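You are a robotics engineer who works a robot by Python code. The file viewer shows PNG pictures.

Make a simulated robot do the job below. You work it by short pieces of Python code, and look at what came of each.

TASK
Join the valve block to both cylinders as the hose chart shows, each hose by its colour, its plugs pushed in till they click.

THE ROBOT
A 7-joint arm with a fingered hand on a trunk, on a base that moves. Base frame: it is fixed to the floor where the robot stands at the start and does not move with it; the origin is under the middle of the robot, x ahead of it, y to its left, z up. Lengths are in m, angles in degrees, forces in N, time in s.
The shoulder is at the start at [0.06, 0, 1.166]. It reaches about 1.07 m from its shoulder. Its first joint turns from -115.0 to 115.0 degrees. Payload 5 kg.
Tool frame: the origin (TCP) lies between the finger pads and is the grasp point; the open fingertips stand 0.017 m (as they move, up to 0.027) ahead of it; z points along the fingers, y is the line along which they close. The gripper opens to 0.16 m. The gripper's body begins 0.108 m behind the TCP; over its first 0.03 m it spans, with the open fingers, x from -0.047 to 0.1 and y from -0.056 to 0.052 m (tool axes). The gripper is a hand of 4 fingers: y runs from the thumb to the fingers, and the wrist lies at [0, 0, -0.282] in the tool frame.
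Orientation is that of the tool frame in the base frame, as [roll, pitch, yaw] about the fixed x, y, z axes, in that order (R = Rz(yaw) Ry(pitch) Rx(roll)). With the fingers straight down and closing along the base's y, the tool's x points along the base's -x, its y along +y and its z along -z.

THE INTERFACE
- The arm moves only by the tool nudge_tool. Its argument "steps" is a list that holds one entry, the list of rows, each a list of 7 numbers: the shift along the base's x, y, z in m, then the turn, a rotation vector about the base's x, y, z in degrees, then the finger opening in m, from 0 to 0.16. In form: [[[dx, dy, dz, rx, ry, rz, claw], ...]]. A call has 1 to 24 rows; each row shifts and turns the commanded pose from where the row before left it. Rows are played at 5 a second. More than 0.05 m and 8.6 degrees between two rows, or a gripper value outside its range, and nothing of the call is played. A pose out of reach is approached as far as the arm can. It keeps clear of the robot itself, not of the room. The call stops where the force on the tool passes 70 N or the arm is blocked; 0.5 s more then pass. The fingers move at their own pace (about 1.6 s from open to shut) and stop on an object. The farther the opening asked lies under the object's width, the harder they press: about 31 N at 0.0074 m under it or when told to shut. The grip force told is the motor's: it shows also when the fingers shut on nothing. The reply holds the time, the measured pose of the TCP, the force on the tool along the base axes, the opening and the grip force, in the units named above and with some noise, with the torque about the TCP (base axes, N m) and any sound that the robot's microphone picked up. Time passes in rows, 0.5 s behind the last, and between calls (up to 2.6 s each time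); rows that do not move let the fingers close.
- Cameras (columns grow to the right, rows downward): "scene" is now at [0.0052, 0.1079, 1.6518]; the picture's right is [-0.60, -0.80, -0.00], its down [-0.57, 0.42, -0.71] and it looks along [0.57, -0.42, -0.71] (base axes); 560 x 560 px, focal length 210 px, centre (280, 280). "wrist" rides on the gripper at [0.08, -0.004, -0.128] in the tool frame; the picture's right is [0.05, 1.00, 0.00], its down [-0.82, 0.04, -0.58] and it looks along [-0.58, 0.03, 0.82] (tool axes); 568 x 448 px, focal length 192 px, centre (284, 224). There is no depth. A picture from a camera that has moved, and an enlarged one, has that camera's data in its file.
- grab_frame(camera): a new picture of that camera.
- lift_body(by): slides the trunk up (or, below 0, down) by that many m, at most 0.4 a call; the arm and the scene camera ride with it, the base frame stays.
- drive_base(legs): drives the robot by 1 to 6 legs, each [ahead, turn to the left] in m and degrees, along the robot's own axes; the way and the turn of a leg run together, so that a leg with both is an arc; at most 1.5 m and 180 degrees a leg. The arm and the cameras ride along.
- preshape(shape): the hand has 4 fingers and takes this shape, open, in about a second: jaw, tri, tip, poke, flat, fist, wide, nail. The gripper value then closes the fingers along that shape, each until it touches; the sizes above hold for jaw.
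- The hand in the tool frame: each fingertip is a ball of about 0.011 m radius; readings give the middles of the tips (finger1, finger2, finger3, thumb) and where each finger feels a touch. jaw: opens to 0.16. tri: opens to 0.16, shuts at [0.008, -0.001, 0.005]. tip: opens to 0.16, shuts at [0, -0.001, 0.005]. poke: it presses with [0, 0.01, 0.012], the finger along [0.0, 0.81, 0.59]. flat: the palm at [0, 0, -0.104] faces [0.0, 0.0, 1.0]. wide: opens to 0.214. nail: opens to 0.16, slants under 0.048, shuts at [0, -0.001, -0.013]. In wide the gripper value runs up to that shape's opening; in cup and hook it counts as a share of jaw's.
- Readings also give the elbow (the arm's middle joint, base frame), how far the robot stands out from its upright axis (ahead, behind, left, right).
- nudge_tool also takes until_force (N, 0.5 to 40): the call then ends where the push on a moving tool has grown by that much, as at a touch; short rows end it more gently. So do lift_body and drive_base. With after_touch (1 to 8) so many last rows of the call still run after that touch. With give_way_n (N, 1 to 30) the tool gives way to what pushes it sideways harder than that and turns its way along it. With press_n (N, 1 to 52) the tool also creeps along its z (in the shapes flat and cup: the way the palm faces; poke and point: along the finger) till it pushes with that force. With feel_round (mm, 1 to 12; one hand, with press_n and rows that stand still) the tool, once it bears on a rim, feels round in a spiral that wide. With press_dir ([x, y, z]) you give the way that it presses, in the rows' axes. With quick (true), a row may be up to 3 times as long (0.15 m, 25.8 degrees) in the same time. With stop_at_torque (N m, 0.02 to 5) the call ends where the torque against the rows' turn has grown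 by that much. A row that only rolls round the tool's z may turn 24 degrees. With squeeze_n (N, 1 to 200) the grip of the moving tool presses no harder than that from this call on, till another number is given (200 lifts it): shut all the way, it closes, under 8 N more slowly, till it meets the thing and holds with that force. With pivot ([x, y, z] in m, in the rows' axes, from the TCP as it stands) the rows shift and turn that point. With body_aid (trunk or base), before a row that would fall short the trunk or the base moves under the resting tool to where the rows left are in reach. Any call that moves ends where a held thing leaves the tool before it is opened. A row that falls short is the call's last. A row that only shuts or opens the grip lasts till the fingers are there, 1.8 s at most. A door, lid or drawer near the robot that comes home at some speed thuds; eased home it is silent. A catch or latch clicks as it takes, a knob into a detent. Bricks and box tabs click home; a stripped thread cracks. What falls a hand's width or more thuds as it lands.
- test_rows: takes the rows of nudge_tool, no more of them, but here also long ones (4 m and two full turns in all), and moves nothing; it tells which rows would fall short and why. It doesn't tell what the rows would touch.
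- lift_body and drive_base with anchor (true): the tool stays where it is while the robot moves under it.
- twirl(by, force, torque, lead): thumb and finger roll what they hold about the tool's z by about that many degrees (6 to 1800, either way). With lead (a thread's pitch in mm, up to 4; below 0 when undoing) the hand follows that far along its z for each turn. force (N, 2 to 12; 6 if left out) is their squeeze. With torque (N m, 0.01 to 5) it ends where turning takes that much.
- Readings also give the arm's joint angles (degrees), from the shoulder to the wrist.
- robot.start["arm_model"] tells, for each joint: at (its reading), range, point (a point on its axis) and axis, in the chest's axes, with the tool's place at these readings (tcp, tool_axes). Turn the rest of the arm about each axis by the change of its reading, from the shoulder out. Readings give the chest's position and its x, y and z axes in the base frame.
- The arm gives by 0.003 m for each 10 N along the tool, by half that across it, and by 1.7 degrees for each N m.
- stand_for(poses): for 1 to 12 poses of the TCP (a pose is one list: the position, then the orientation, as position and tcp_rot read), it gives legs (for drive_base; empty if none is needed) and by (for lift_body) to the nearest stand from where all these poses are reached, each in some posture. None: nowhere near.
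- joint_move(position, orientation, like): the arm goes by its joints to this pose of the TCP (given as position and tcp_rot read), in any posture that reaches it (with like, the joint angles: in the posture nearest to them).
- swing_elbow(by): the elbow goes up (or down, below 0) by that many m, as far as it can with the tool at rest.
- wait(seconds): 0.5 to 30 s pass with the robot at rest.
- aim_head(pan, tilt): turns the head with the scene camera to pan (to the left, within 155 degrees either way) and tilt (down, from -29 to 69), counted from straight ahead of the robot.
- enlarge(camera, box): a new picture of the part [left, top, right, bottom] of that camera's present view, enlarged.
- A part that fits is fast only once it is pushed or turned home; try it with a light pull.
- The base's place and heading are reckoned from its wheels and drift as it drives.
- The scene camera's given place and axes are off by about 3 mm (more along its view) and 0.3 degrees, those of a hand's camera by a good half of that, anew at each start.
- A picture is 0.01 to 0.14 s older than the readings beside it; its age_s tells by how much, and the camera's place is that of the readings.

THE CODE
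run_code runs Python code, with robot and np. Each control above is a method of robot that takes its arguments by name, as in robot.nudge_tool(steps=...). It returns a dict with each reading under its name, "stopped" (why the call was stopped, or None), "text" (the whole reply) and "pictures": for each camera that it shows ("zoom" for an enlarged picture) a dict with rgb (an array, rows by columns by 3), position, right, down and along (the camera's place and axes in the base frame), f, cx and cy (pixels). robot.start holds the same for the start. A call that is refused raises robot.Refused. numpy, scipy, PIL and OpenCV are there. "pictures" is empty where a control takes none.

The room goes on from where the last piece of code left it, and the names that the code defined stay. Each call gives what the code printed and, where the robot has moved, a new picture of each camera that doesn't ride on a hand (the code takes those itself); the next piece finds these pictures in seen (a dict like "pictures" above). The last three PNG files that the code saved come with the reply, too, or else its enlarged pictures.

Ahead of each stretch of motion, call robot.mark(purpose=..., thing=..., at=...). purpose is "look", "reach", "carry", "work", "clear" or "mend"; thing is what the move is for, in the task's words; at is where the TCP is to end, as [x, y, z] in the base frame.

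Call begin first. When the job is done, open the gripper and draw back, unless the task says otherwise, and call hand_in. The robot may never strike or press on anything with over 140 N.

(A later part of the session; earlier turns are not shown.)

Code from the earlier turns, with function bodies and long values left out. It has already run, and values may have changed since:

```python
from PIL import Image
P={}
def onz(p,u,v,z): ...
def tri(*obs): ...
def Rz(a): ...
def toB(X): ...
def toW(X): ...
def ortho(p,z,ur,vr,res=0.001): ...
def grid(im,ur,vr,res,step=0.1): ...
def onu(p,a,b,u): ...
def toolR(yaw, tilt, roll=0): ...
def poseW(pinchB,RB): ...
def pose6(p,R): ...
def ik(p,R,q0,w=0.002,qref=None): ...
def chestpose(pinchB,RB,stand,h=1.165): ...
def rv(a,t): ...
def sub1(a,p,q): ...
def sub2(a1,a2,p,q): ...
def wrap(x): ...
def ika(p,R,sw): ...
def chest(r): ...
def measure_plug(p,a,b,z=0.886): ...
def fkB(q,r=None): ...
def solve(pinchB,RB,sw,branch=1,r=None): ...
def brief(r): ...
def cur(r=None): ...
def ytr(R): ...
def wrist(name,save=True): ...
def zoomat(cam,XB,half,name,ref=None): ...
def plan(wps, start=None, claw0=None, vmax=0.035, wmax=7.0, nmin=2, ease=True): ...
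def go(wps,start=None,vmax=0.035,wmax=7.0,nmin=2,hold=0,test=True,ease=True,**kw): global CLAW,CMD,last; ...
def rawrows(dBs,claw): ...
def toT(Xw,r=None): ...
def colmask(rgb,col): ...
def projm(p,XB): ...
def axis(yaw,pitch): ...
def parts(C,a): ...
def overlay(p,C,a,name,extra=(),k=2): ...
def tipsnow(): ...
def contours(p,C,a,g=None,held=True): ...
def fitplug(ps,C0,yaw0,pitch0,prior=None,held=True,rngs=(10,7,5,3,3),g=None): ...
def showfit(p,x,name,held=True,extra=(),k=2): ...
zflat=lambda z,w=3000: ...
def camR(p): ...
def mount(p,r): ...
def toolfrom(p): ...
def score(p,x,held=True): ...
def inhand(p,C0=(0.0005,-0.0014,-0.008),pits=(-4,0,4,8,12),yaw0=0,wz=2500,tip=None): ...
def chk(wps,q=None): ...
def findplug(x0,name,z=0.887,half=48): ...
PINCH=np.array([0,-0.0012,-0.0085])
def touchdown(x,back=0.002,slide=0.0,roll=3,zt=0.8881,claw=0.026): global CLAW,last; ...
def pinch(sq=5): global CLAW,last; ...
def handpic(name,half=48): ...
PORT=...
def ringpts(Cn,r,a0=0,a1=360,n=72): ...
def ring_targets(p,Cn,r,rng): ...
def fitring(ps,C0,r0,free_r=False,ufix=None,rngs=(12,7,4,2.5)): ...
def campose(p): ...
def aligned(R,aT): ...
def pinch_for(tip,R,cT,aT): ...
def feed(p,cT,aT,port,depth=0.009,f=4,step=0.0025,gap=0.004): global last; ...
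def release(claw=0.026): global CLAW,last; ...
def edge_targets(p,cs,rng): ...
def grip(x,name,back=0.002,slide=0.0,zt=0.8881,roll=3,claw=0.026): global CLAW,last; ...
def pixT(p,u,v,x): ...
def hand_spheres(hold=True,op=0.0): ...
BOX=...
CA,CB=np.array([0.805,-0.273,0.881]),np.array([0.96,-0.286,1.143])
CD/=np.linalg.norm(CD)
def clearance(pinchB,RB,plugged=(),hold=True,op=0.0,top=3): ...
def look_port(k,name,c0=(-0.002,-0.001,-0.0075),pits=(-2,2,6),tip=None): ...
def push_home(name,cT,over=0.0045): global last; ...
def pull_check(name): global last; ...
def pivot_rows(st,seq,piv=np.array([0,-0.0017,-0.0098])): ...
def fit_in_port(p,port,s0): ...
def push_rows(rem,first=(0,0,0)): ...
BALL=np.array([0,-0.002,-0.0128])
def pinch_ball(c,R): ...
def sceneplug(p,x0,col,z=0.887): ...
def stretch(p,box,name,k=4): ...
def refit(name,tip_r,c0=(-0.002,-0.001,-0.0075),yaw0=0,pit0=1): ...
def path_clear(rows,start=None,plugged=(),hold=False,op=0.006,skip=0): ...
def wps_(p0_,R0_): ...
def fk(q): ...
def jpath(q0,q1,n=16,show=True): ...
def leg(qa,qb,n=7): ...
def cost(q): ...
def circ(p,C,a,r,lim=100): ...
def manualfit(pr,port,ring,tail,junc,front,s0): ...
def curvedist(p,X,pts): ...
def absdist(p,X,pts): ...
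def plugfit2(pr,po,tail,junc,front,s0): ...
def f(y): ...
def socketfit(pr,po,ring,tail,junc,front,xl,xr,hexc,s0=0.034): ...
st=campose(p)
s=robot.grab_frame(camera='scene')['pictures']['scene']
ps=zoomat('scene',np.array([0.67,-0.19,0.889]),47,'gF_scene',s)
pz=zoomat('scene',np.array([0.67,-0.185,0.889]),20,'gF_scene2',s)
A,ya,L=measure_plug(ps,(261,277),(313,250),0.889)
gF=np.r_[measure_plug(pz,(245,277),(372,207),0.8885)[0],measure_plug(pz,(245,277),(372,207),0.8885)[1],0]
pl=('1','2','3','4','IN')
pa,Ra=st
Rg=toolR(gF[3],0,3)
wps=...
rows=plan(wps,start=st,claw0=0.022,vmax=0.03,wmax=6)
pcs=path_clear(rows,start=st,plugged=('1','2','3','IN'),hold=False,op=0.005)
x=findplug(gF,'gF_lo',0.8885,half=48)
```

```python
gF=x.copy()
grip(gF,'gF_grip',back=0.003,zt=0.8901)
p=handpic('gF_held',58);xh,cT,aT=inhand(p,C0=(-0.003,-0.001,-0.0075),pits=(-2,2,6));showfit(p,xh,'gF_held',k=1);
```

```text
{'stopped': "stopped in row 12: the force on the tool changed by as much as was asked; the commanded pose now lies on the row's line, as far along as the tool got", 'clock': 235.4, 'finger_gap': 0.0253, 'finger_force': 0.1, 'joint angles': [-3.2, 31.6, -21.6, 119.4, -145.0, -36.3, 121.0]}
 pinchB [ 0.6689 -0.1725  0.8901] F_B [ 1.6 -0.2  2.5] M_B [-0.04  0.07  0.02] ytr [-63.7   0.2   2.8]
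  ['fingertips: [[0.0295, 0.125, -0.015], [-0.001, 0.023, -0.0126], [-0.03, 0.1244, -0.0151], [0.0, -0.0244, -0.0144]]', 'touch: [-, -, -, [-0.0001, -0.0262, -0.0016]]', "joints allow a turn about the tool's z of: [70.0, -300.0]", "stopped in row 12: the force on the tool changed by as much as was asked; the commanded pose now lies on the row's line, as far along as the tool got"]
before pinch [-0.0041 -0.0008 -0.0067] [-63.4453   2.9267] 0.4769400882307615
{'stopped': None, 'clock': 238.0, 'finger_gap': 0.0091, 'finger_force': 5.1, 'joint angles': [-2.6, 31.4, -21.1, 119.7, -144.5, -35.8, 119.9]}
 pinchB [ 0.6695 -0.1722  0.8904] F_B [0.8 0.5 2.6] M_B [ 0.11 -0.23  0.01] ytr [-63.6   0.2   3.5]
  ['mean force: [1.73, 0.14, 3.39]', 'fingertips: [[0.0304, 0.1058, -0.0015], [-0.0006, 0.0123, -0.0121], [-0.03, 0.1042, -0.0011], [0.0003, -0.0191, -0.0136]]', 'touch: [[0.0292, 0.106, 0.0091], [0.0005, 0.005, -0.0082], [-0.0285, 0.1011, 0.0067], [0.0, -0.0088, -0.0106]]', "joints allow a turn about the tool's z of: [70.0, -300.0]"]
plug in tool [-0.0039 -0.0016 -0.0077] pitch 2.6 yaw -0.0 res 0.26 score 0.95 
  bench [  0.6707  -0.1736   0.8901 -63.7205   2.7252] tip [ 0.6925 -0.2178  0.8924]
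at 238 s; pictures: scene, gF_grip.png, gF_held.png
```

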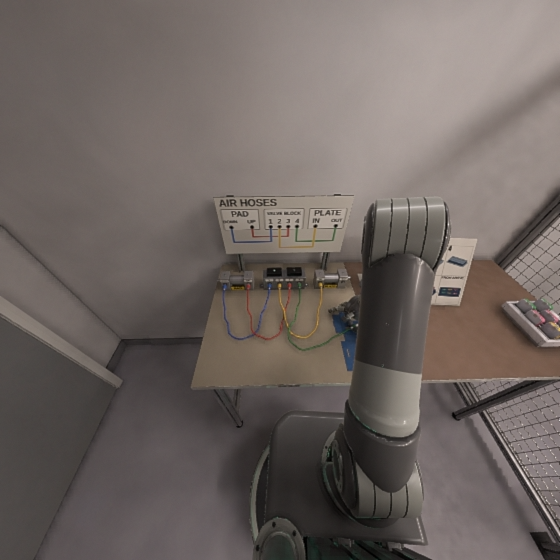

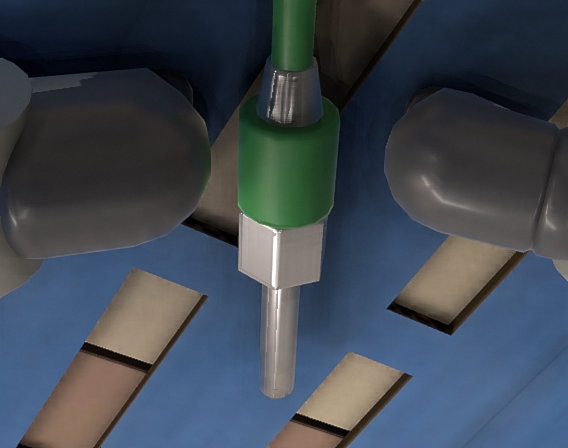

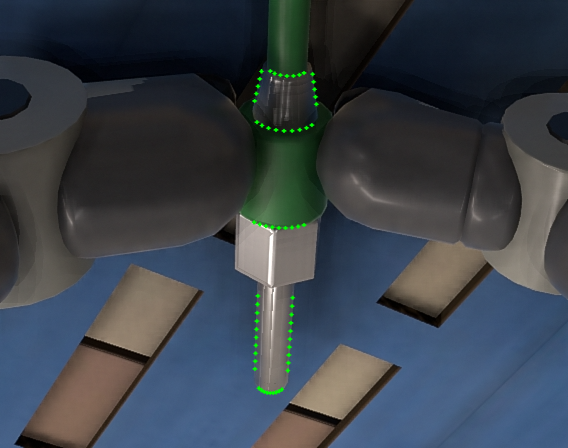

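```python
pl=('3','4','IN');vo=-0.179
print('stage 1')
for ti in (-5,-2,5,10,15,20):
    for ro in (12,16,20,24,28,32):
        R=toolR(0,ti,ro);out=[clearance(np.array([u,vo,0.9295]),R,pl,True,0,1)[0] for u in (0.831,0.852,0.858,0.864,0.875)]
        if out[1][0]>0: print(ti,ro,out)
print('stage 2')
for ti in (20,25,30,35,40,45):
    for ro in (20,24,28,32,36):
        R=toolR(0,ti,ro);out=[]
        for u,hold,op in ((0.858,False,0.005),(0.876,False,0),(0.876,True,0),(0.875,False,0.005),(0.875,True,0.005)):
            pn=pinch_ball([u,vo,0.927],R);out.append(clearance(pn,R,pl,hold,op,1)[0])
        if min(o[0] for o in out)>2: print(ti,ro,out)
```

```text
stage 1
-5 16 [(3.7, 'plugIN', 'f3'), (1.7, 'capIN', 'f3K2'), (-3.7, 'capIN', 'f3'), (-9.3, 'capIN', 'f3'), (-10.2, 'capIN', 'f3')]
-5 20 [(7.6, 'card', 'tK1'), (2.2, 'capIN', 'f3K2'), (-3.3, 'capIN', 'f3'), (-9.3, 'capIN', 'f3'), (-10.2, 'capIN', 'f3')]
-2 16 [(4.7, 'plugIN', 'f3'), (2.1, 'capIN', 'f3K2'), (-3.3, 'capIN', 'f3'), (-9.3, 'capIN', 'f3'), (-10.2, 'capIN', 'f3')]
-2 20 [(6.1, 'card', 'tK1'), (2.3, 'capIN', 'f3K2'), (-3.1, 'capIN', 'f3'), (-9.1, 'capIN', 'f3'), (-10.2, 'capIN', 'f3')]
-2 24 [(5.9, 'card', 'tK1'), (0.7, 'card', 'palm'), (-2.9, 'capIN', 'f3'), (-8.9, 'capIN', 'f3'), (-10.2, 'capIN', 'f3')]
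5 12 [(1.6, 'plugIN', 'f1'), (1.1, 'plugIN', 'f3'), (-4.1, 'capIN', 'f3'), (-10.1, 'capIN', 'f3'), (-10.2, 'capIN', 'f3')]
5 16 [(6.8, 'plugIN', 'f1'), (1.9, 'capIN', 'f3'), (-4.1, 'capIN', 'f3'), (-10.1, 'capIN', 'f3'), (-10.2, 'capIN', 'f3')]
5 20 [(6.1, 'card', 'tK1'), (1.9, 'capIN', 'f3'), (-4.1, 'capIN', 'f3'), (-10.1, 'capIN', 'f3'), (-10.2, 'capIN', 'f3')]
5 24 [(3.9, 'card', 'tK1'), (1.9, 'capIN', 'f3'), (-4.1, 'capIN', 'f3'), (-10.1, 'capIN', 'f3'), (-10.2, 'capIN', 'f3')]
5 28 [(2.8, 'card', 'tK1'), (3.1, 'card', 'palm'), (-1.8, 'capIN', 'f3'), (-4.7, 'card', 'palm'), (-10.7, 'card', 'palm')]
10 16 [(4.6, 'plugIN', 'f1'), (1.3, 'capIN', 'f3'), (-4.7, 'capIN', 'f3'), (-10.2, 'capIN', 'f3'), (-10.2, 'capIN', 'f3')]
10 20 [(7.7, 'card', 'tK1'), (1.3, 'capIN', 'f3'), (-4.7, 'capIN', 'f3'), (-10.2, 'capIN', 'f3'), (-10.2, 'capIN', 'f3')]
10 24 [(4.8, 'card', 'tK1'), (1.4, 'capIN', 'f3'), (-4.4, 'capIN', 'f3'), (-8.3, 'capIN', 'f3'), (-8.3, 'capIN', 'f3')]
10 28 [(3.2, 'card', 'tK1'), (3.6, 'card', 'tbase'), (-0.3, 'capIN', 'f3'), (-2.0, 'capIN', 'f3'), (-4.6, 'card', 'palm')]
10 32 [(1.1, 'card', 'tK1'), (2.4, 'card', 'tbase'), (1.2, 'card', 'palm'), (-3.5, 'card', 'palm'), (-11.6, 'card', 'palm')]
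15 16 [(2.5, 'plugIN', 'f1'), (0.8, 'capIN', 'f3'), (-5.2, 'capIN', 'f3'), (-10.2, 'capIN', 'f3'), (-10.2, 'capIN', 'f3')]
15 20 [(8.3, 'plugIN', 'f1'), (0.8, 'capIN', 'f3'), (-5.2, 'capIN', 'f3'), (-10.2, 'capIN', 'f3'), (-10.2, 'capIN', 'f3')]
15 24 [(7.2, 'card', 'tK1'), (1.7, 'capIN', 'f3'), (-3.5, 'capIN', 'f3'), (-5.7, 'capIN', 'f3'), (-5.7, 'capIN', 'f3')]
15 28 [(4.1, 'card', 'tK1'), (3.5, 'card', 'tK1'), (1.6, 'capIN', 'f3'), (0.5, 'capIN', 'f3'), (0.5, 'capIN', 'f3')]
15 32 [(2.7, 'card', 'tK1'), (3.2, 'card', 'tbase'), (2.9, 'card', 'tbase'), (3.3, 'card', 'tbase'), (-3.5, 'card', 'palm')]
20 16 [(0.7, 'plugIN', 'f1'), (0.7, 'capIN', 'f3'), (-5.3, 'capIN', 'f3'), (-10.2, 'capIN', 'f3'), (-10.2, 'capIN', 'f3')]
20 20 [(6.2, 'plugIN', 'f1'), (0.7, 'capIN', 'f3'), (-5.3, 'capIN', 'f3'), (-9.5, 'capIN', 'f3'), (-9.5, 'capIN', 'f3')]
20 24 [(9.1, 'card', 'tK1'), (2.8, 'capIN', 'f3'), (-1.6, 'capIN', 'f3'), (-3.2, 'capIN', 'f3'), (-3.2, 'capIN', 'f3')]
20 28 [(7.0, 'card', 'tK1'), (3.6, 'card', 'tK1'), (3.9, 'capIN', 'f3'), (3.1, 'capIN', 'f3'), (3.1, 'capIN', 'f3')]
20 32 [(4.0, 'card', 'tK1'), (3.5, 'card', 'tK1'), (4.0, 'card', 'tbase'), (3.7, 'card', 'tbase'), (3.9, 'card', 'tbase')]
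stage 2
25 32 [(5.1, 'card', 'tbase'), (7.5, 'capOUT', 't'), (6.3, 'capIN', 'f3'), (6.0, 'card', 'tbase'), (6.0, 'card', 'tbase')]
25 36 [(4.2, 'card', 'tbase'), (4.1, 'card', 'palm'), (4.1, 'card', 'palm'), (4.8, 'card', 'tbase'), (4.8, 'card', 'tbase')]
30 28 [(5.4, 'card', 'tK1'), (7.6, 'capOUT', 't'), (2.6, 'capIN', 'f3'), (8.2, 'card', 'tbase'), (2.6, 'capIN', 'f3')]
30 32 [(5.8, 'card', 'tbase'), (7.6, 'capOUT', 't'), (7.6, 'capOUT', 't'), (7.1, 'card', 'tbase'), (7.1, 'card', 'tbase')]
30 36 [(5.5, 'card', 'tbase'), (7.3, 'card', 'tbase'), (7.3, 'card', 'tbase'), (5.8, 'card', 'tbase'), (5.8, 'card', 'tbase')]
35 28 [(3.8, 'card', 'tK1'), (7.7, 'capOUT', 't'), (4.5, 'plugIN', 'f1'), (8.7, 'capOUT', 't'), (4.9, 'plugIN', 'f1')]
35 32 [(5.2, 'card', 'tK1'), (7.7, 'capOUT', 't'), (7.7, 'capOUT', 't'), (8.6, 'card', 'tbase'), (8.6, 'card', 'tbase')]
35 36 [(6.2, 'card', 'tK1'), (7.7, 'capOUT', 't'), (7.7, 'capOUT', 't'), (7.3, 'card', 'tbase'), (7.3, 'card', 'tbase')]
40 28 [(4.5, 'card', 'tK1'), (7.8, 'capOUT', 't'), (2.6, 'plugIN', 'f1'), (8.8, 'capOUT', 't'), (2.8, 'plugIN', 'f1')]
40 32 [(3.8, 'card', 'tK1'), (7.8, 'capOUT', 't'), (7.8, 'capOUT', 't'), (8.8, 'capOUT', 't'), (8.8, 'capOUT', 't')]
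40 36 [(5.6, 'card', 'tK1'), (7.8, 'capOUT', 't'), (7.8, 'capOUT', 't'), (8.8, 'capOUT', 't'), (8.8, 'capOUT', 't')]
45 32 [(4.9, 'card', 'tK1'), (7.8, 'capOUT', 't'), (7.8, 'capOUT', 't'), (8.8, 'capOUT', 't'), (8.2, 'plugIN', 'f1')]
45 36 [(4.8, 'card', 'tK1'), (7.8, 'capOUT', 't'), (7.8, 'capOUT', 't'), (8.2, 'table', 'tK2'), (8.2, 'table', 'tK2')]
at 238 s; pictures: none, as the robot has not moved
```

```python
from PIL import ImageDraw
print(CA,CB,CD,[k for k in P.keys() if 'top' in k or 'trail' in k or 'in_done' in k])
def overlay(p,k=2):
    im=Image.fromarray(p['rgb']).resize((p['rgb'].shape[1]*k,p['rgb'].shape[0]*k),Image.LANCZOS);d=ImageDraw.Draw(im)
    for X in [CA+(CB-CA)*t for t in np.linspace(0,1,9)]+[CA+CD*t for t in (0.1,0.2,0.3,0.4)]+[PORT['OUT'],PORT['IN'],PORT['4']]:
        x,y=projm(p,np.array(X))*k;d.ellipse([x-2,y-2,x+2,y+2],fill=(255,0,0))
    return im
overlay(P['gtop']).save('o1.png');overlay(P['gF_trail']).save('o2.png');overlay(P['gF_landed']).save('o3.png')
```

```text
[ 0.805 -0.273  0.881] [ 0.96  -0.286  1.143] [-0.0599 -0.9982  0.    ] ['in_done', 'gF_trail', 'gtop']
at 238 s; pictures: o1.png, o2.png, o3.png
```

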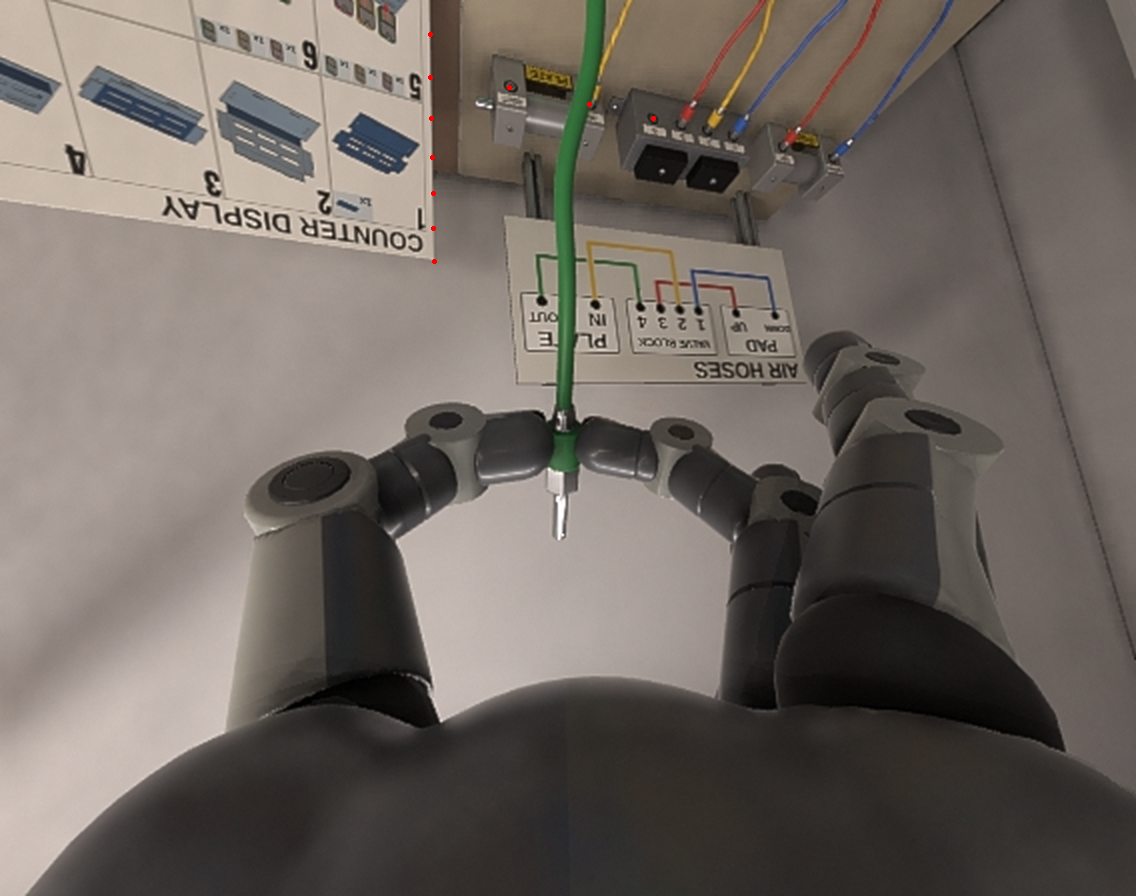

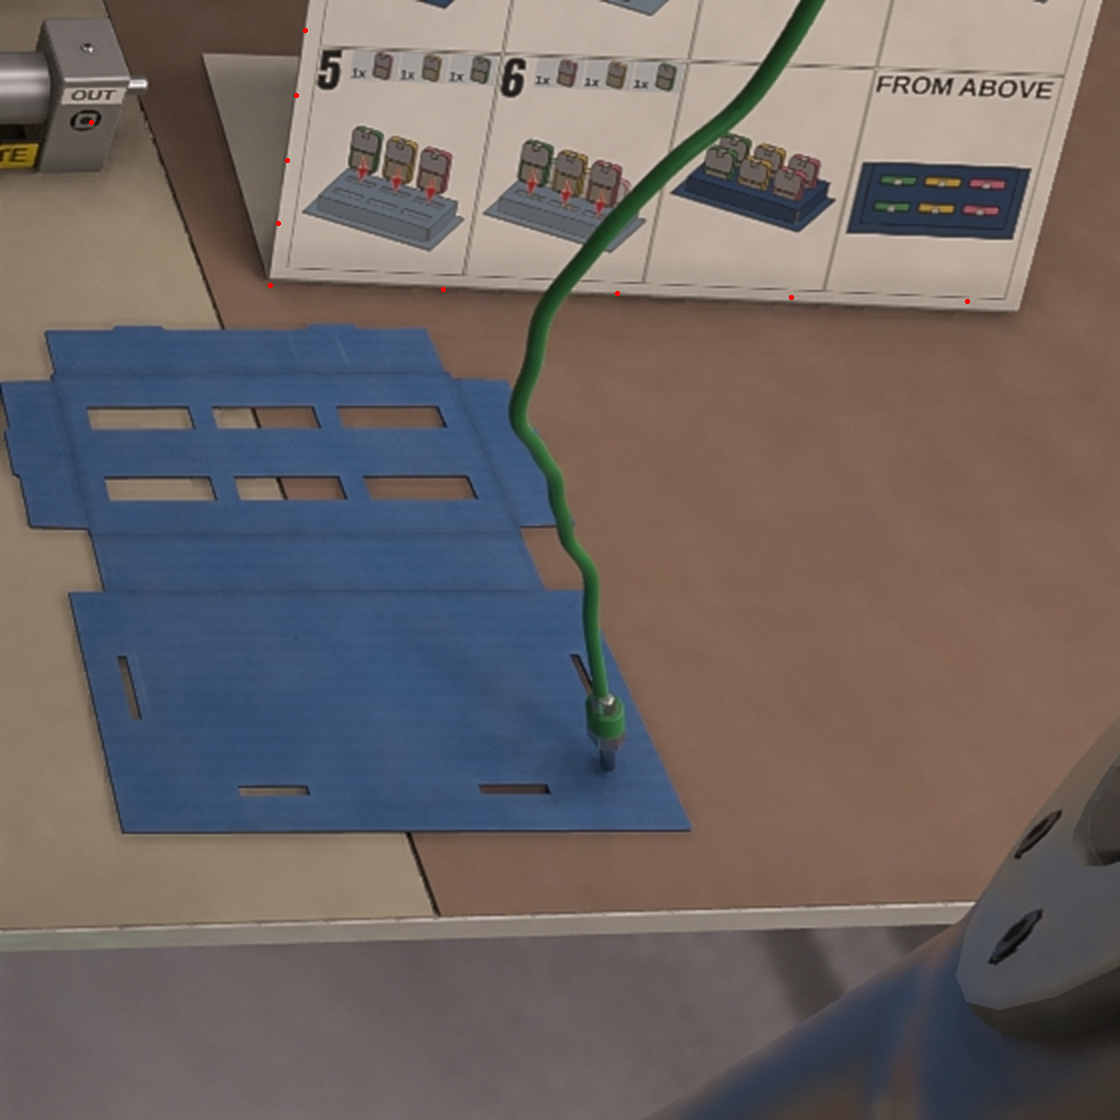

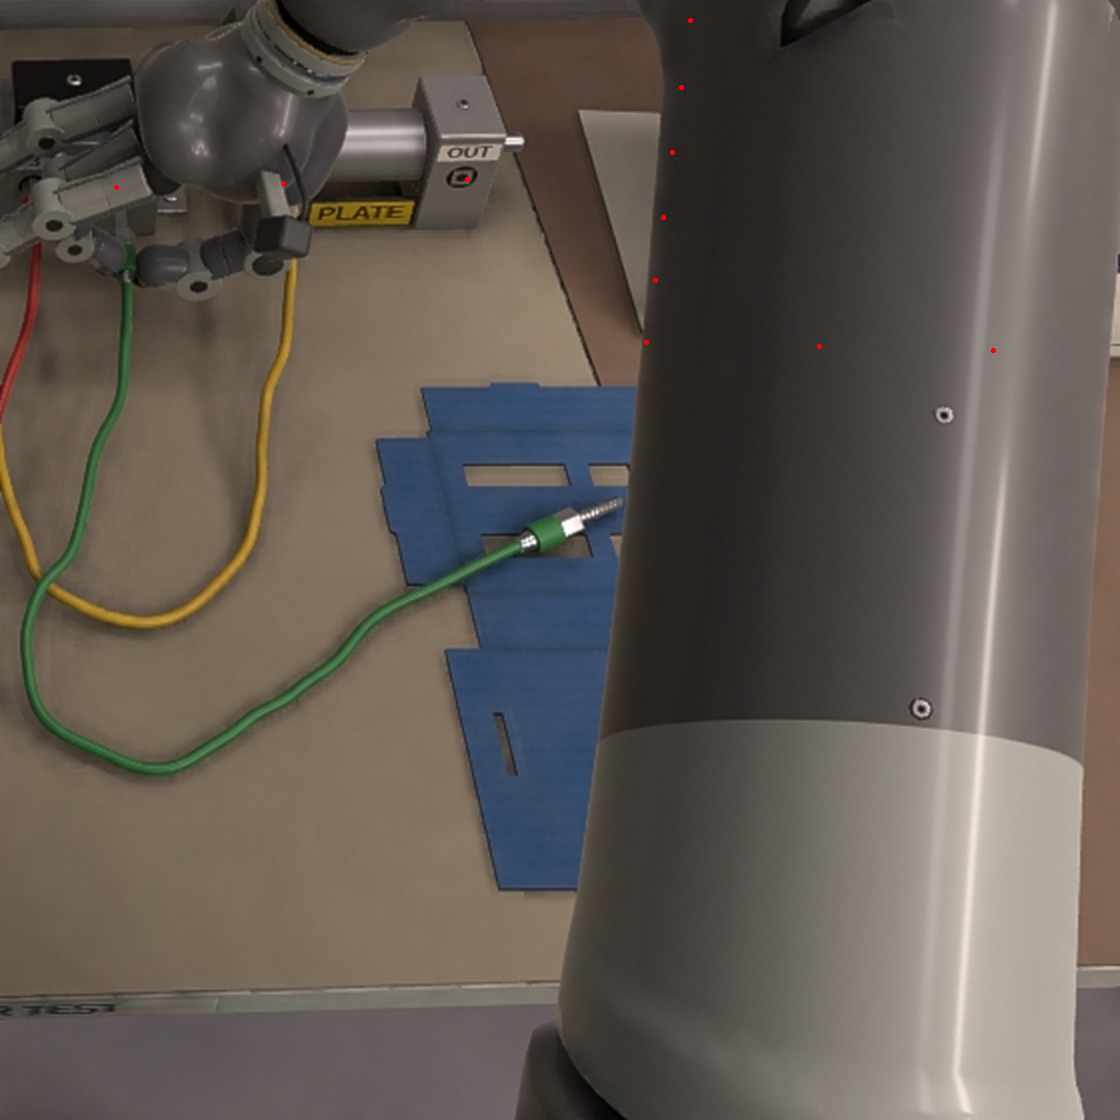

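```python
pc,Rc_=cur()
Rp=aligned(toolR(0,-2,18),aT);pre=pinch_for(np.array([0.895,-0.1780,0.9275])-[0.012,0,0],Rp,cT,aT);print(ytr(Rp),pre)
wps=[(pc+[0,0,0.012],toolR(-63,0,4),0),([0.685,-0.17,0.945],toolR(-50,0,9),0),([0.745,-0.168,0.955],toolR(-18,-1,15),0),([0.80,-0.174,0.942],toolR(-2,-2,18),0),(pre,Rp,0)]
rows=plan(wps,vmax=0.022,wmax=6);pcs=path_clear(rows,plugged=pl,hold=True,op=0,skip=2);print(len(rows),pcs,path_clear(rows,plugged=pl,hold=False,op=0,skip=2));chk(wps)
assert pcs[0][0][0]>4
robot.mark(purpose='carry',thing='green hose plug to port OUT',at=[float(x) for x in poseW(pre,Rp)[0]])
go(wps,vmax=0.022,wmax=6,hold=1,squeeze_n=18)
p,x,cT,aT,g,g2=look_port('OUT','gO',c0=(-0.0035,-0.0015,-0.007))
```

```text
[ 0.0172 -2.5981 18.0001] [ 0.8298 -0.1779  0.9285]
15 [((6.5, 'plugIN', 'f3'), 14), ((8.8, 'plugIN', 'f3'), 14), ((10.5, 'card', 'tK1'), 13)] [((8.0, 'card', 'tK1'), 14), ((8.9, 'card', 'tK1'), 14), ((10.5, 'card', 'tK1'), 13)]
[  -2.   30.  -21.  120. -144.  -37.  120.] 0.0 elbow [ 0.45 -0.04  1.48] wrist [ 0.65 -0.18  1.18] head dist 0.354
[   3.   25.  -17.  118. -143.  -42.  107.] 0.0 elbow [ 0.42 -0.06  1.5 ] wrist [ 0.65 -0.2   1.22] head dist 0.335
[  13.   33.   -8.  102. -139.  -59.   83.] 0.0 elbow [ 0.46 -0.1   1.47] wrist [ 0.73 -0.24  1.22] head dist 0.393
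[  15.   44.   -4.   84. -139.  -73.   77.] 0.0 elbow [ 0.5  -0.12  1.42] wrist [ 0.81 -0.26  1.2 ] head dist 0.448
[  15.   50.   -3.   76. -138.  -77.   79.] 0.0 elbow [ 0.53 -0.13  1.38] wrist [ 0.84 -0.26  1.19] head dist 0.469
16 rows
{'stopped': None, 'clock': 241.6, 'finger_gap': 0.0056, 'finger_force': 18.0, 'joint angles': [14.8, 49.7, -3.1, 76.1, -139.0, -76.5, 79.5]}
 pinchB [ 0.8278 -0.179   0.9272] F_B [ 0.5 -0.7 -0.3] M_B [-0.    0.01  0.01] ytr [-0.1 -2.7 17.4]
  ['fingertips: [[0.0299, 0.0947, 0.0055], [0.0004, 0.0113, -0.012], [-0.0297, 0.0929, 0.0037], [0.0003, -0.0179, -0.0141]]', 'touch: [-, [0.0, 0.0045, -0.0101], -, [-0.0003, -0.009, -0.0102]]', "joints allow a turn about the tool's z of: [100.0, -260.0]"]
plug in tool [-0.0044 -0.0016 -0.0067] pitch 6.1 yaw -0.2 res 0.29 score 0.70 
  bench [ 0.8326 -0.1776  0.9259 -1.1177  3.1547] tip [ 0.8818 -0.1786  0.9287]
ring u fixed [ 0.895  -0.1797  0.9281] r 0.00821 res 0.06 | r fixed [ 0.9014 -0.1789  0.9227]
at 242 s; pictures: scene, gOr.png, gO.png
```

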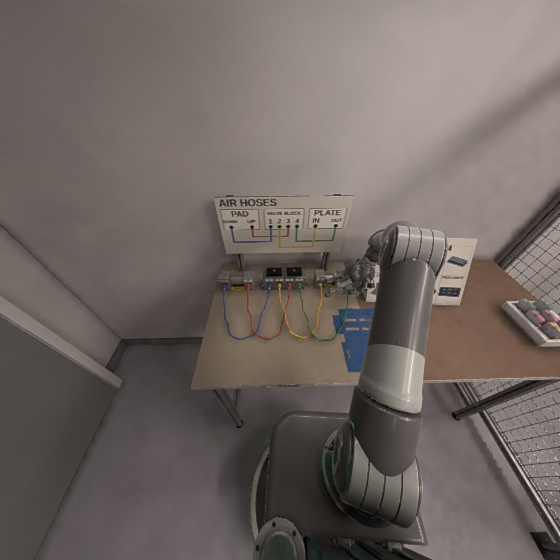

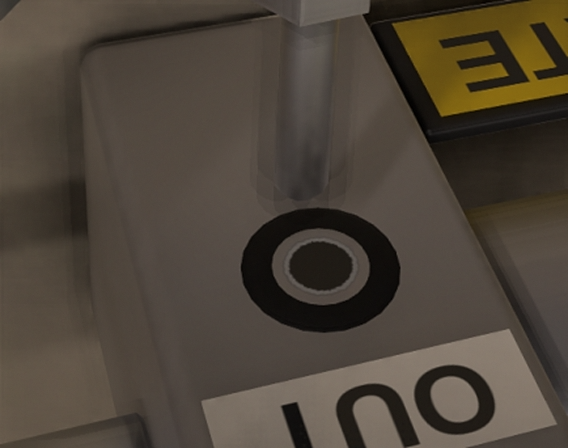

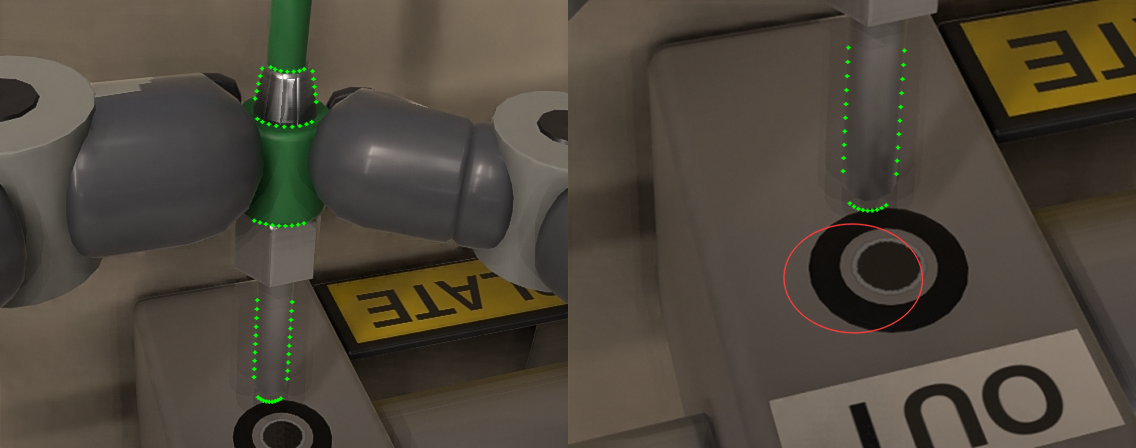

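```python
prr=P['gOr']
g,e=fitring([prr],onu(prr,321,269,0.895),0.0095,True,0.895);print(g,e);g2,e2=fitring([prr],g[:3],0.00948);print(g2)
x2,cT2,aT2=refit('gO',(299,203),c0=(-0.0037,-0.0015,-0.007),pit0=3)
a_=np.array(Image.open('gO.png'))
b_=showfit(prr,x2,None,extra=[ringpts(g[:3],g[3])],k=1)
Image.fromarray(np.hstack([a_[:,:568],stretch(b_) if False else b_])).save('gO.png')
rgb=prr['rgb'][120:260,230:380].astype(float);rgb=(rgb-np.percentile(rgb,5))/(np.percentile(rgb,99.5)-np.percentile(rgb,5));Image.fromarray((np.clip(rgb,0,1)*255).astype(np.uint8)).resize((750,700),Image.BICUBIC).save('tipz.png')
st=campose(p);R=aligned(st[1],aT2)
for d in (0.009,0.011): e=pinch_for(g[:3]+[d,0,0],R,cT2,aT2);print(ytr(R),e,clearance(e,R,pl,True,0,4))
```

```text
[ 0.895  -0.1753  0.9278  0.0095] 0.13599200594654579
[ 0.8944 -0.1754  0.9283  0.0095]
plug in tool [-0.0041 -0.0016 -0.007 ] pitch 4.6 yaw -0.2 res 0.16 bench [ 0.8323 -0.1777  0.9262 -0.7577  1.7429] tip [ 0.8815 -0.1784  0.9277]
[ 0.259  -4.5473 17.5324] [ 0.8508 -0.1755  0.9297] [(2.8, 'plugIN', 'f3'), (3.6, 'capIN', 'f3K2'), (10.7, 'barL', 'f3K2'), (11.4, 'card', 'tbase')]
[ 0.259  -4.5473 17.5324] [ 0.8528 -0.1755  0.9297] [(1.6, 'capIN', 'f3K2'), (2.8, 'plugIN', 'f3'), (8.9, 'barL', 'f3K2'), (11.6, 'card', 'tK1')]
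at 242 s; pictures: gO.png, tipz.png
```

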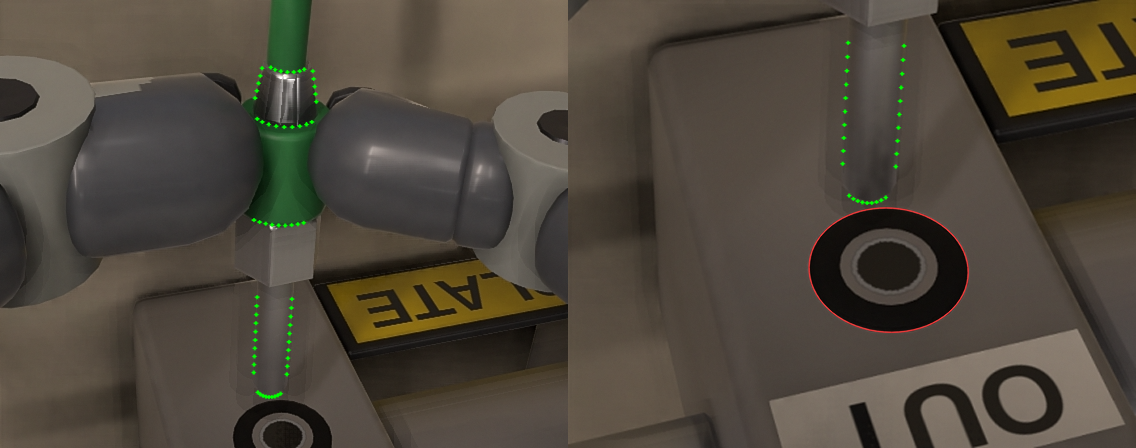

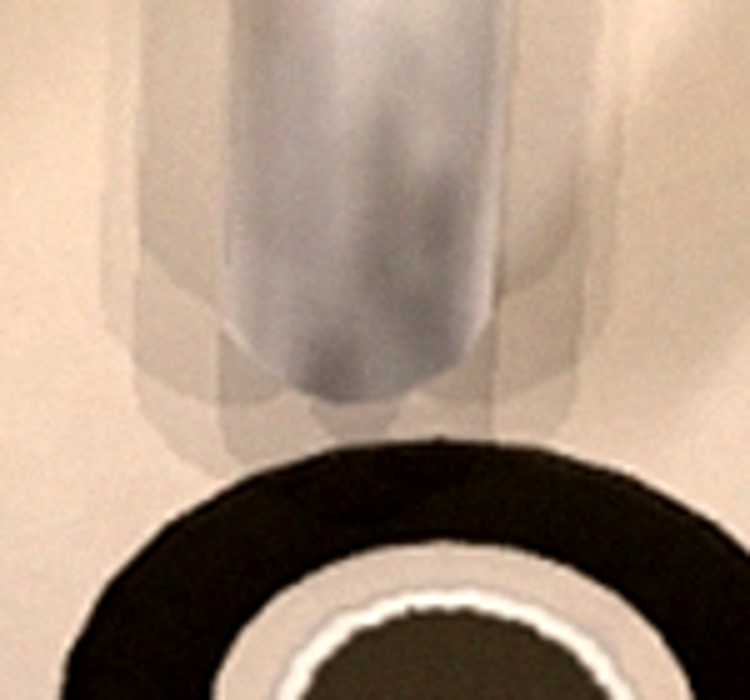

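```python
x2,cT2,aT2=refit('gO',(299,200.8),c0=(-0.0037,-0.0015,-0.007),pit0=3)
portO=g[:3].copy();PORT['OUT']=portO.copy();PORT['IN']=np.array([0.895,-0.0655,0.9275])
BOX['capIN']=((0.895,-0.088,0.88),(0.952,-0.043,0.9615));BOX['capOUT']=((0.895,-0.1978,0.88),(0.952,-0.1528,0.9615));BOX['barL']=((0.901,-0.153,0.905),(0.945,-0.088,0.95))
for ro in (18,20,22,24,26):
    R=aligned(toolR(0,-4,ro),aT2);e=pinch_for(portO+[0.0105,0,0],R,cT2,aT2);print(ro,ytr(R),e,clearance(e,R,pl,True,0,4))
print('pivot / stage 2')
for ti,ro in ((2,24),(8,26),(14,28),(20,30),(25,32),(30,33),(33,34)):
    R=toolR(0,ti,ro);print(ti,ro,[clearance(np.array([u,portO[1],0.9300]),R,pl,True,0,1)[0] for u in (0.8525,0.856,0.860)],[clearance(pinch_ball([u,portO[1],0.927],R),R,pl,h,op,1)[0] for u,h,op in ((0.855,False,0.005),(0.876,True,0),(0.875,False,0.005))])
```

```text
plug in tool [-0.004  -0.0016 -0.007 ] pitch 4.2 yaw -0.3 res 0.12 bench [ 0.8322 -0.1777  0.9263 -0.6392  1.3587] tip [ 0.8815 -0.1783  0.9274]
18 [ 0.2626 -4.1421 18.0003] [ 0.8523 -0.1754  0.9296] [(2.1, 'capIN', 'f3K2'), (5.4, 'plugIN', 'f3'), (9.7, 'barL', 'f3K2'), (11.5, 'card', 'tbase')]
20 [ 0.2657 -4.1324 20.0003] [ 0.8523 -0.1755  0.9296] [(2.2, 'capIN', 'f3K2'), (8.6, 'plugIN', 'f3'), (9.1, 'card', 'palm'), (10.7, 'barL', 'f3')]
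22 [ 0.2693 -4.1224 22.0003] [ 0.8523 -0.1756  0.9296] [(3.1, 'capIN', 'f3'), (4.7, 'card', 'palm'), (11.3, 'barL', 'f3'), (11.9, 'plugIN', 'f3')]
24 [ 0.2733 -4.1121 24.0002] [ 0.8523 -0.1756  0.9296] [(0.4, 'card', 'palm'), (3.4, 'capIN', 'f3'), (12.0, 'barL', 'f3'), (15.2, 'plugIN', 'f3')]
26 [ 0.2778 -4.1015 26.0002] [ 0.8523 -0.1757  0.9296] [(-3.9, 'card', 'palm'), (3.6, 'capIN', 'f3'), (12.9, 'barL', 'f3'), (18.6, 'plugIN', 'f3')]
pivot / stage 2
2 24 [(1.9, 'capIN', 'f3'), (-1.6, 'capIN', 'f3'), (-5.6, 'capIN', 'f3')] [(6.7, 'card', 'palm'), (-10.2, 'capIN', 'f3'), (-1.9, 'card', 'palm')]
8 26 [(1.9, 'capIN', 'f3'), (-1.2, 'capIN', 'f3'), (-4.3, 'capIN', 'f3')] [(8.2, 'card', 'tK1'), (-10.2, 'capIN', 'f3'), (-0.3, 'card', 'palm')]
14 28 [(4.9, 'capIN', 'f3'), (2.6, 'capIN', 'f3'), (0.9, 'capIN', 'f3')] [(8.4, 'card', 'tbase'), (-5.8, 'capIN', 'f3'), (2.4, 'card', 'palm')]
20 30 [(7.2, 'card', 'tK1'), (7.6, 'card', 'tK1'), (6.9, 'capIN', 'f3')] [(8.2, 'card', 'tK1'), (0.3, 'capIN', 'f3'), (7.0, 'card', 'palm')]
25 32 [(5.8, 'card', 'tK1'), (7.2, 'card', 'tK1'), (8.5, 'card', 'tbase')] [(8.5, 'card', 'tbase'), (6.2, 'capIN', 'f3'), (8.5, 'capOUT', 't')]
30 33 [(6.0, 'card', 'tK1'), (6.1, 'card', 'tK1'), (7.7, 'card', 'tK1')] [(8.4, 'card', 'tK1'), (7.6, 'capOUT', 't'), (8.6, 'capOUT', 't')]
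33 34 [(5.9, 'card', 'tK1'), (6.1, 'card', 'tK1'), (7.1, 'card', 'tK1')] [(7.7, 'card', 'tK1'), (7.7, 'capOUT', 't'), (8.7, 'capOUT', 't')]
at 242 s; pictures: gO.png
```

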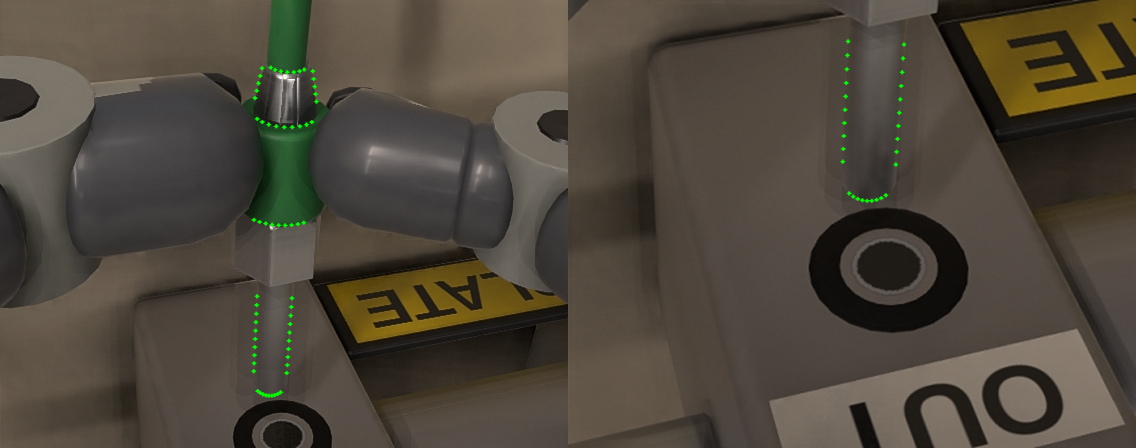

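```python
st=campose(p);R=aligned(toolR(0,-4,20),aT2);gap=0.004;depth=0.0105
rows=plan([(pinch_for(portO-[gap,0,0],R,cT2,aT2),R,0)],start=st,vmax=0.004,wmax=2,nmin=2,ease=False)
n=6;rows+=rawrows([[(depth+gap)/n,0,0]]*n,0.0)
robot.mark(purpose='work',thing='green hose plug into port OUT',at=[float(x) for x in poseW(np.array([0.876,-0.173,0.925]),toolR(0,29,33))[0]])
last=robot.nudge_tool(steps=[rows],until_force=5.5);brief(last)
p=handpic('gO_fed',58);st=campose(p);print(st[0],ytr(st[1]))
```

```text
{'stopped': None, 'clock': 243.7, 'finger_gap': 0.0056, 'finger_force': 17.9, 'joint angles': [15.4, 54.6, -2.0, 66.7, -136.0, -84.8, 84.1]}
 pinchB [ 0.8512 -0.1767  0.9299] F_B [-3.6 -0.5  0.2] M_B [-0.03 -0.01 -0.06] ytr [ 0.1 -4.3 19.9]
  ['fingertips: [[0.0299, 0.0947, 0.0055], [0.0004, 0.0113, -0.012], [-0.0297, 0.0929, 0.0037], [0.0003, -0.0179, -0.0141]]', 'touch: [-, [-0.0003, 0.0049, -0.0087], -, [0.0005, -0.0086, -0.0103]]', "joints allow a turn about the tool's z of: [90.0, -270.0]"]
[ 0.851  -0.1758  0.9291] [ 0.1125 -4.1792 20.128 ]
at 244 s; pictures: scene, gO_fed.png
```

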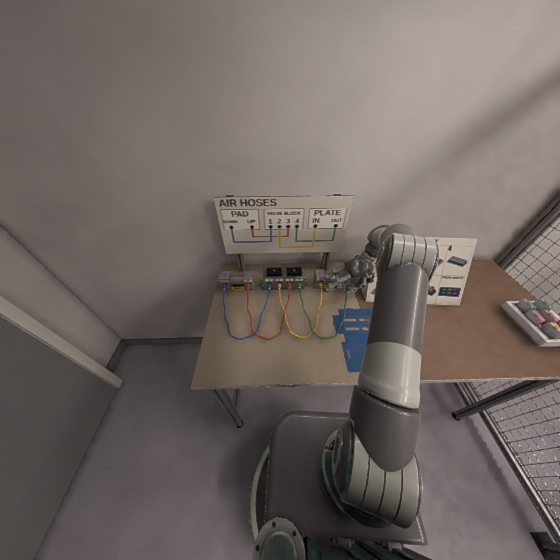

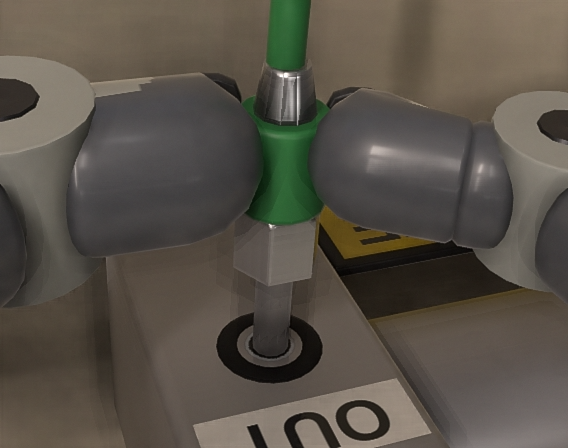

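```python
seq=[(-2,21,0),(3,23.5,0),(8,26,0.0005),(13,28.5,0.002),(18,30.5,0.0045),(23,32,0.0068),(27,33,0.008),(29,33.5,0.0085)]
piv=np.array([0.0012,-0.0017,-0.0075])
rows=pivot_rows(st,seq,piv)
pcs=path_clear(rows,start=st,plugged=pl,hold=True,op=0);print(pcs);print(robot.test_rows(steps=[rows])['text'][:60])
pc,R=st;c=pc+R@(piv-PINCH)
for ti,ro,du in seq:
    Rn=toolR(0,ti,ro);pn=c+[du,0,0]-Rn@(piv-PINCH);print(ti,ro,pn,clearance(pn,Rn,pl,True,0,2))
assert pcs[0][0][0]>2
last=robot.nudge_tool(steps=[rows+rawrows([[0,0,0]],0.0)],squeeze_n=5,until_force=7);brief(last)
p=handpic('gO_piv',58);st=campose(p);t,R=toolfrom(p);print(st[0],ytr(st[1]),'ball',t+R@BALL)
pr=zoomat('wrist',np.array([0.875,portO[1],0.9275]),32,'gO_pivr',P['gO_piv_full'])
```

```text
[((2.7, 'capIN', 'f3'), 2), ((2.8, 'capIN', 'f3'), 2), ((3.2, 'capIN', 'f3'), 3)]
every row is in reach
fingertips at the last pose, as now be
-2 21 [ 0.851  -0.1758  0.9291] [(3.6, 'capIN', 'f3K2'), (9.4, 'card', 'tbase')]
3 23.5 [ 0.8509 -0.1759  0.9292] [(3.4, 'capIN', 'f3'), (8.0, 'card', 'tbase')]
8 26 [ 0.8513 -0.176   0.9293] [(2.8, 'capIN', 'f3'), (6.9, 'card', 'tK1')]
13 28.5 [ 0.8527 -0.1761  0.9294] [(4.5, 'capIN', 'f3'), (6.4, 'card', 'tK1')]
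18 30.5 [ 0.8551 -0.1762  0.9294] [(6.5, 'card', 'tbase'), (7.8, 'capIN', 'f3')]
23 32 [ 0.8573 -0.1763  0.9295] [(6.9, 'card', 'tbase'), (12.0, 'capIN', 'f3')]
27 33 [ 0.8584 -0.1763  0.9295] [(7.4, 'card', 'tbase'), (15.5, 'capIN', 'f3')]
29 33.5 [ 0.8588 -0.1764  0.9295] [(7.0, 'card', 'tK1'), (17.4, 'capIN', 'f3')]
{'stopped': None, 'clock': 245.7, 'finger_gap': 0.007, 'finger_force': 5.1, 'joint angles': [34.9, 45.9, 12.9, 95.6, -113.8, -48.1, 38.1]}
 pinchB [ 0.8598 -0.1779  0.9327] F_B [-2.8 -0.   1. ] M_B [ 0.02 -0.    0.01] ytr [-0.4 28.6 33.4]
  ['fingertips: [[0.0296, 0.0982, 0.0027], [0.0, 0.014, -0.0114], [-0.0298, 0.0986, 0.0016], [0.0003, -0.0179, -0.0141]]', 'touch: [-, [0.0009, 0.0059, -0.0042], -, [-0.001, -0.0088, -0.0052]]', "joints allow a turn about the tool's z of: [130.0, -230.0]"]
[ 0.8585 -0.177   0.9306] [-0.0458 28.7818 33.4357] ball [ 0.8564 -0.1798  0.9333]
at 246 s; pictures: scene, gO_piv.png, gO_pivr.png
```

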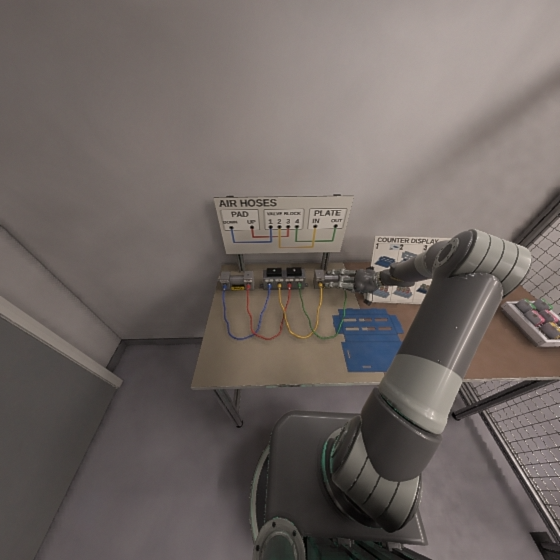

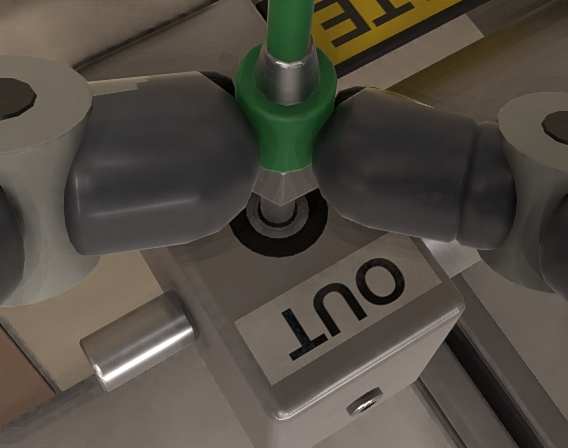

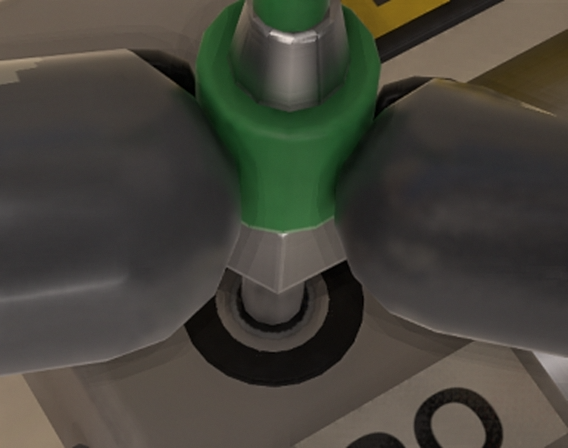

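```python
po,C,y=socketfit(pr,portO,[(186,328),(205,357),(240,380),(278,386),(318,377),(348,352),(364,312),(357,280)],[(256,14),(270,27),(296,33),(320,26)],[(242,85),(262,104),(292,110),(320,103),(340,80)],[(243,224),(262,231),(284,232),(310,228),(333,218)],196,380,(279,293))
```

```text
port [ 0.895  -0.1751  0.9269] 2.4586204759272
[ 0.0347 -2.5966  3.8746] 1.60553899991195 [ 0.8604 -0.1735  0.9246] in tool [ 0.0017 -0.0016 -0.0014] ball [ 0.8564 -0.1798  0.9333]
at 246 s; pictures: cand.png
```

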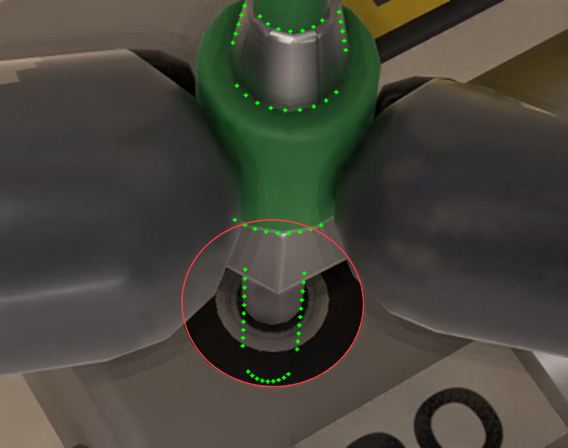

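```python
Rf=toolR(0,29,33.5)
tgt=pinch_ball([0.8588,-0.1745,0.9263],Rf);print(tgt,clearance(tgt,Rf,pl,True,0.005,2),clearance(tgt,Rf,pl,False,0.005,2),clearance(tgt+[0.017,0,0],Rf,pl,True,0,3),clearance(st[0],st[1],pl,True,0.005,2))
rows=rawrows([[-0.0016,0.0005,0]],0.022)+plan([(tgt,Rf,0.022)],start=(st[0]+[-0.0002,0.0005,0],st[1]),claw0=0.022,vmax=0.004,nmin=3,ease=False)+rawrows([[0,0,0]],0.022)
last=robot.nudge_tool(steps=[rows],until_force=4);CLAW=0.022;brief(last)
p=handpic('gO_c',58);st=campose(p);t,R=toolfrom(p);print(st[0],ytr(st[1]),'ball',t+R@BALL)
pr=zoomat('wrist',np.array([0.87,portO[1],0.9275]),34,'gO_cr',P['gO_c_full'])
```

```text
[ 0.8609 -0.1718  0.9236] [(10.0, 'card', 'tbase'), (10.1, 'capIN', 'f3')] [(10.0, 'card', 'tbase'), (12.0, 'table', 'tK2')] [(7.8, 'capOUT', 't'), (10.0, 'capIN', 'f3'), (12.3, 'card', 'tbase')] [(4.4, 'card', 'tK1'), (18.5, 'capIN', 'f3')]
{'stopped': None, 'clock': 247.2, 'finger_gap': 0.0226, 'finger_force': 0.1, 'joint angles': [34.7, 46.5, 13.4, 96.2, -112.9, -46.6, 36.1]}
 pinchB [ 0.8604 -0.171   0.9221] F_B [ 0.2 -0.8 -0.2] M_B [ 0.01 -0.01 -0.02] ytr [-0.1 29.  33.3]
  ['fingertips: [[0.0292, 0.1235, -0.0152], [0.0002, 0.0223, -0.0121], [-0.0301, 0.1252, -0.0148], [0.0006, -0.0243, -0.0147]]', "joints allow a turn about the tool's z of: [140.0, -230.0]"]
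[ 0.8619 -0.1697  0.9228] [ 0.2873 29.3097 33.4596] ball [ 0.8598 -0.1724  0.9255]
at 247 s; pictures: scene, gO_c.png, gO_cr.png
```

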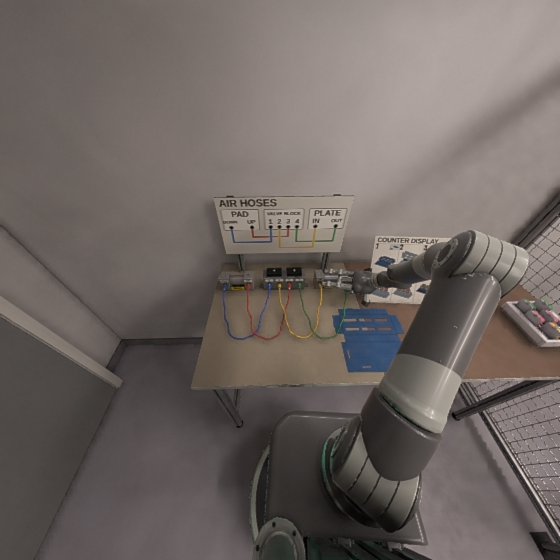

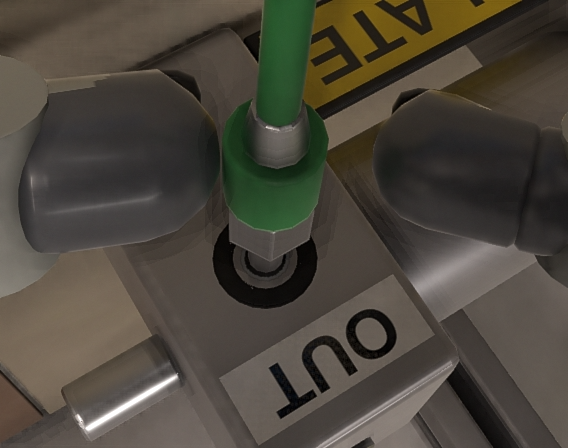

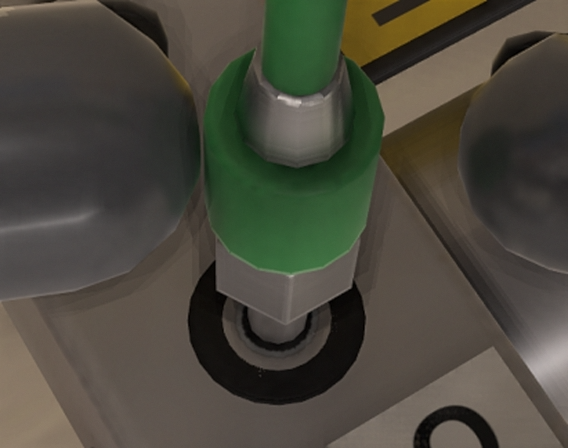

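```python
po,C,y=socketfit(pr,po,[(188,320),(198,357),(228,390),(277,405),(325,393),(356,360),(366,322),(200,280)],[(262,72),(275,90),(300,97),(325,88)],[(245,140),(265,160),(298,167),(328,158),(348,130)],[(226,252),(258,269),(292,273),(324,266),(352,245)],205,384,(286,325))
```

```text
port [ 0.895  -0.1753  0.9275] 0.7816694210921844
[ 0.0341 -2.7063  2.9363] 1.470129316272713 [ 0.861  -0.1737  0.9257] in tool [-0.0015 -0.003  -0.013 ] ball [ 0.8598 -0.1724  0.9255]
at 247 s; pictures: cand.png
```

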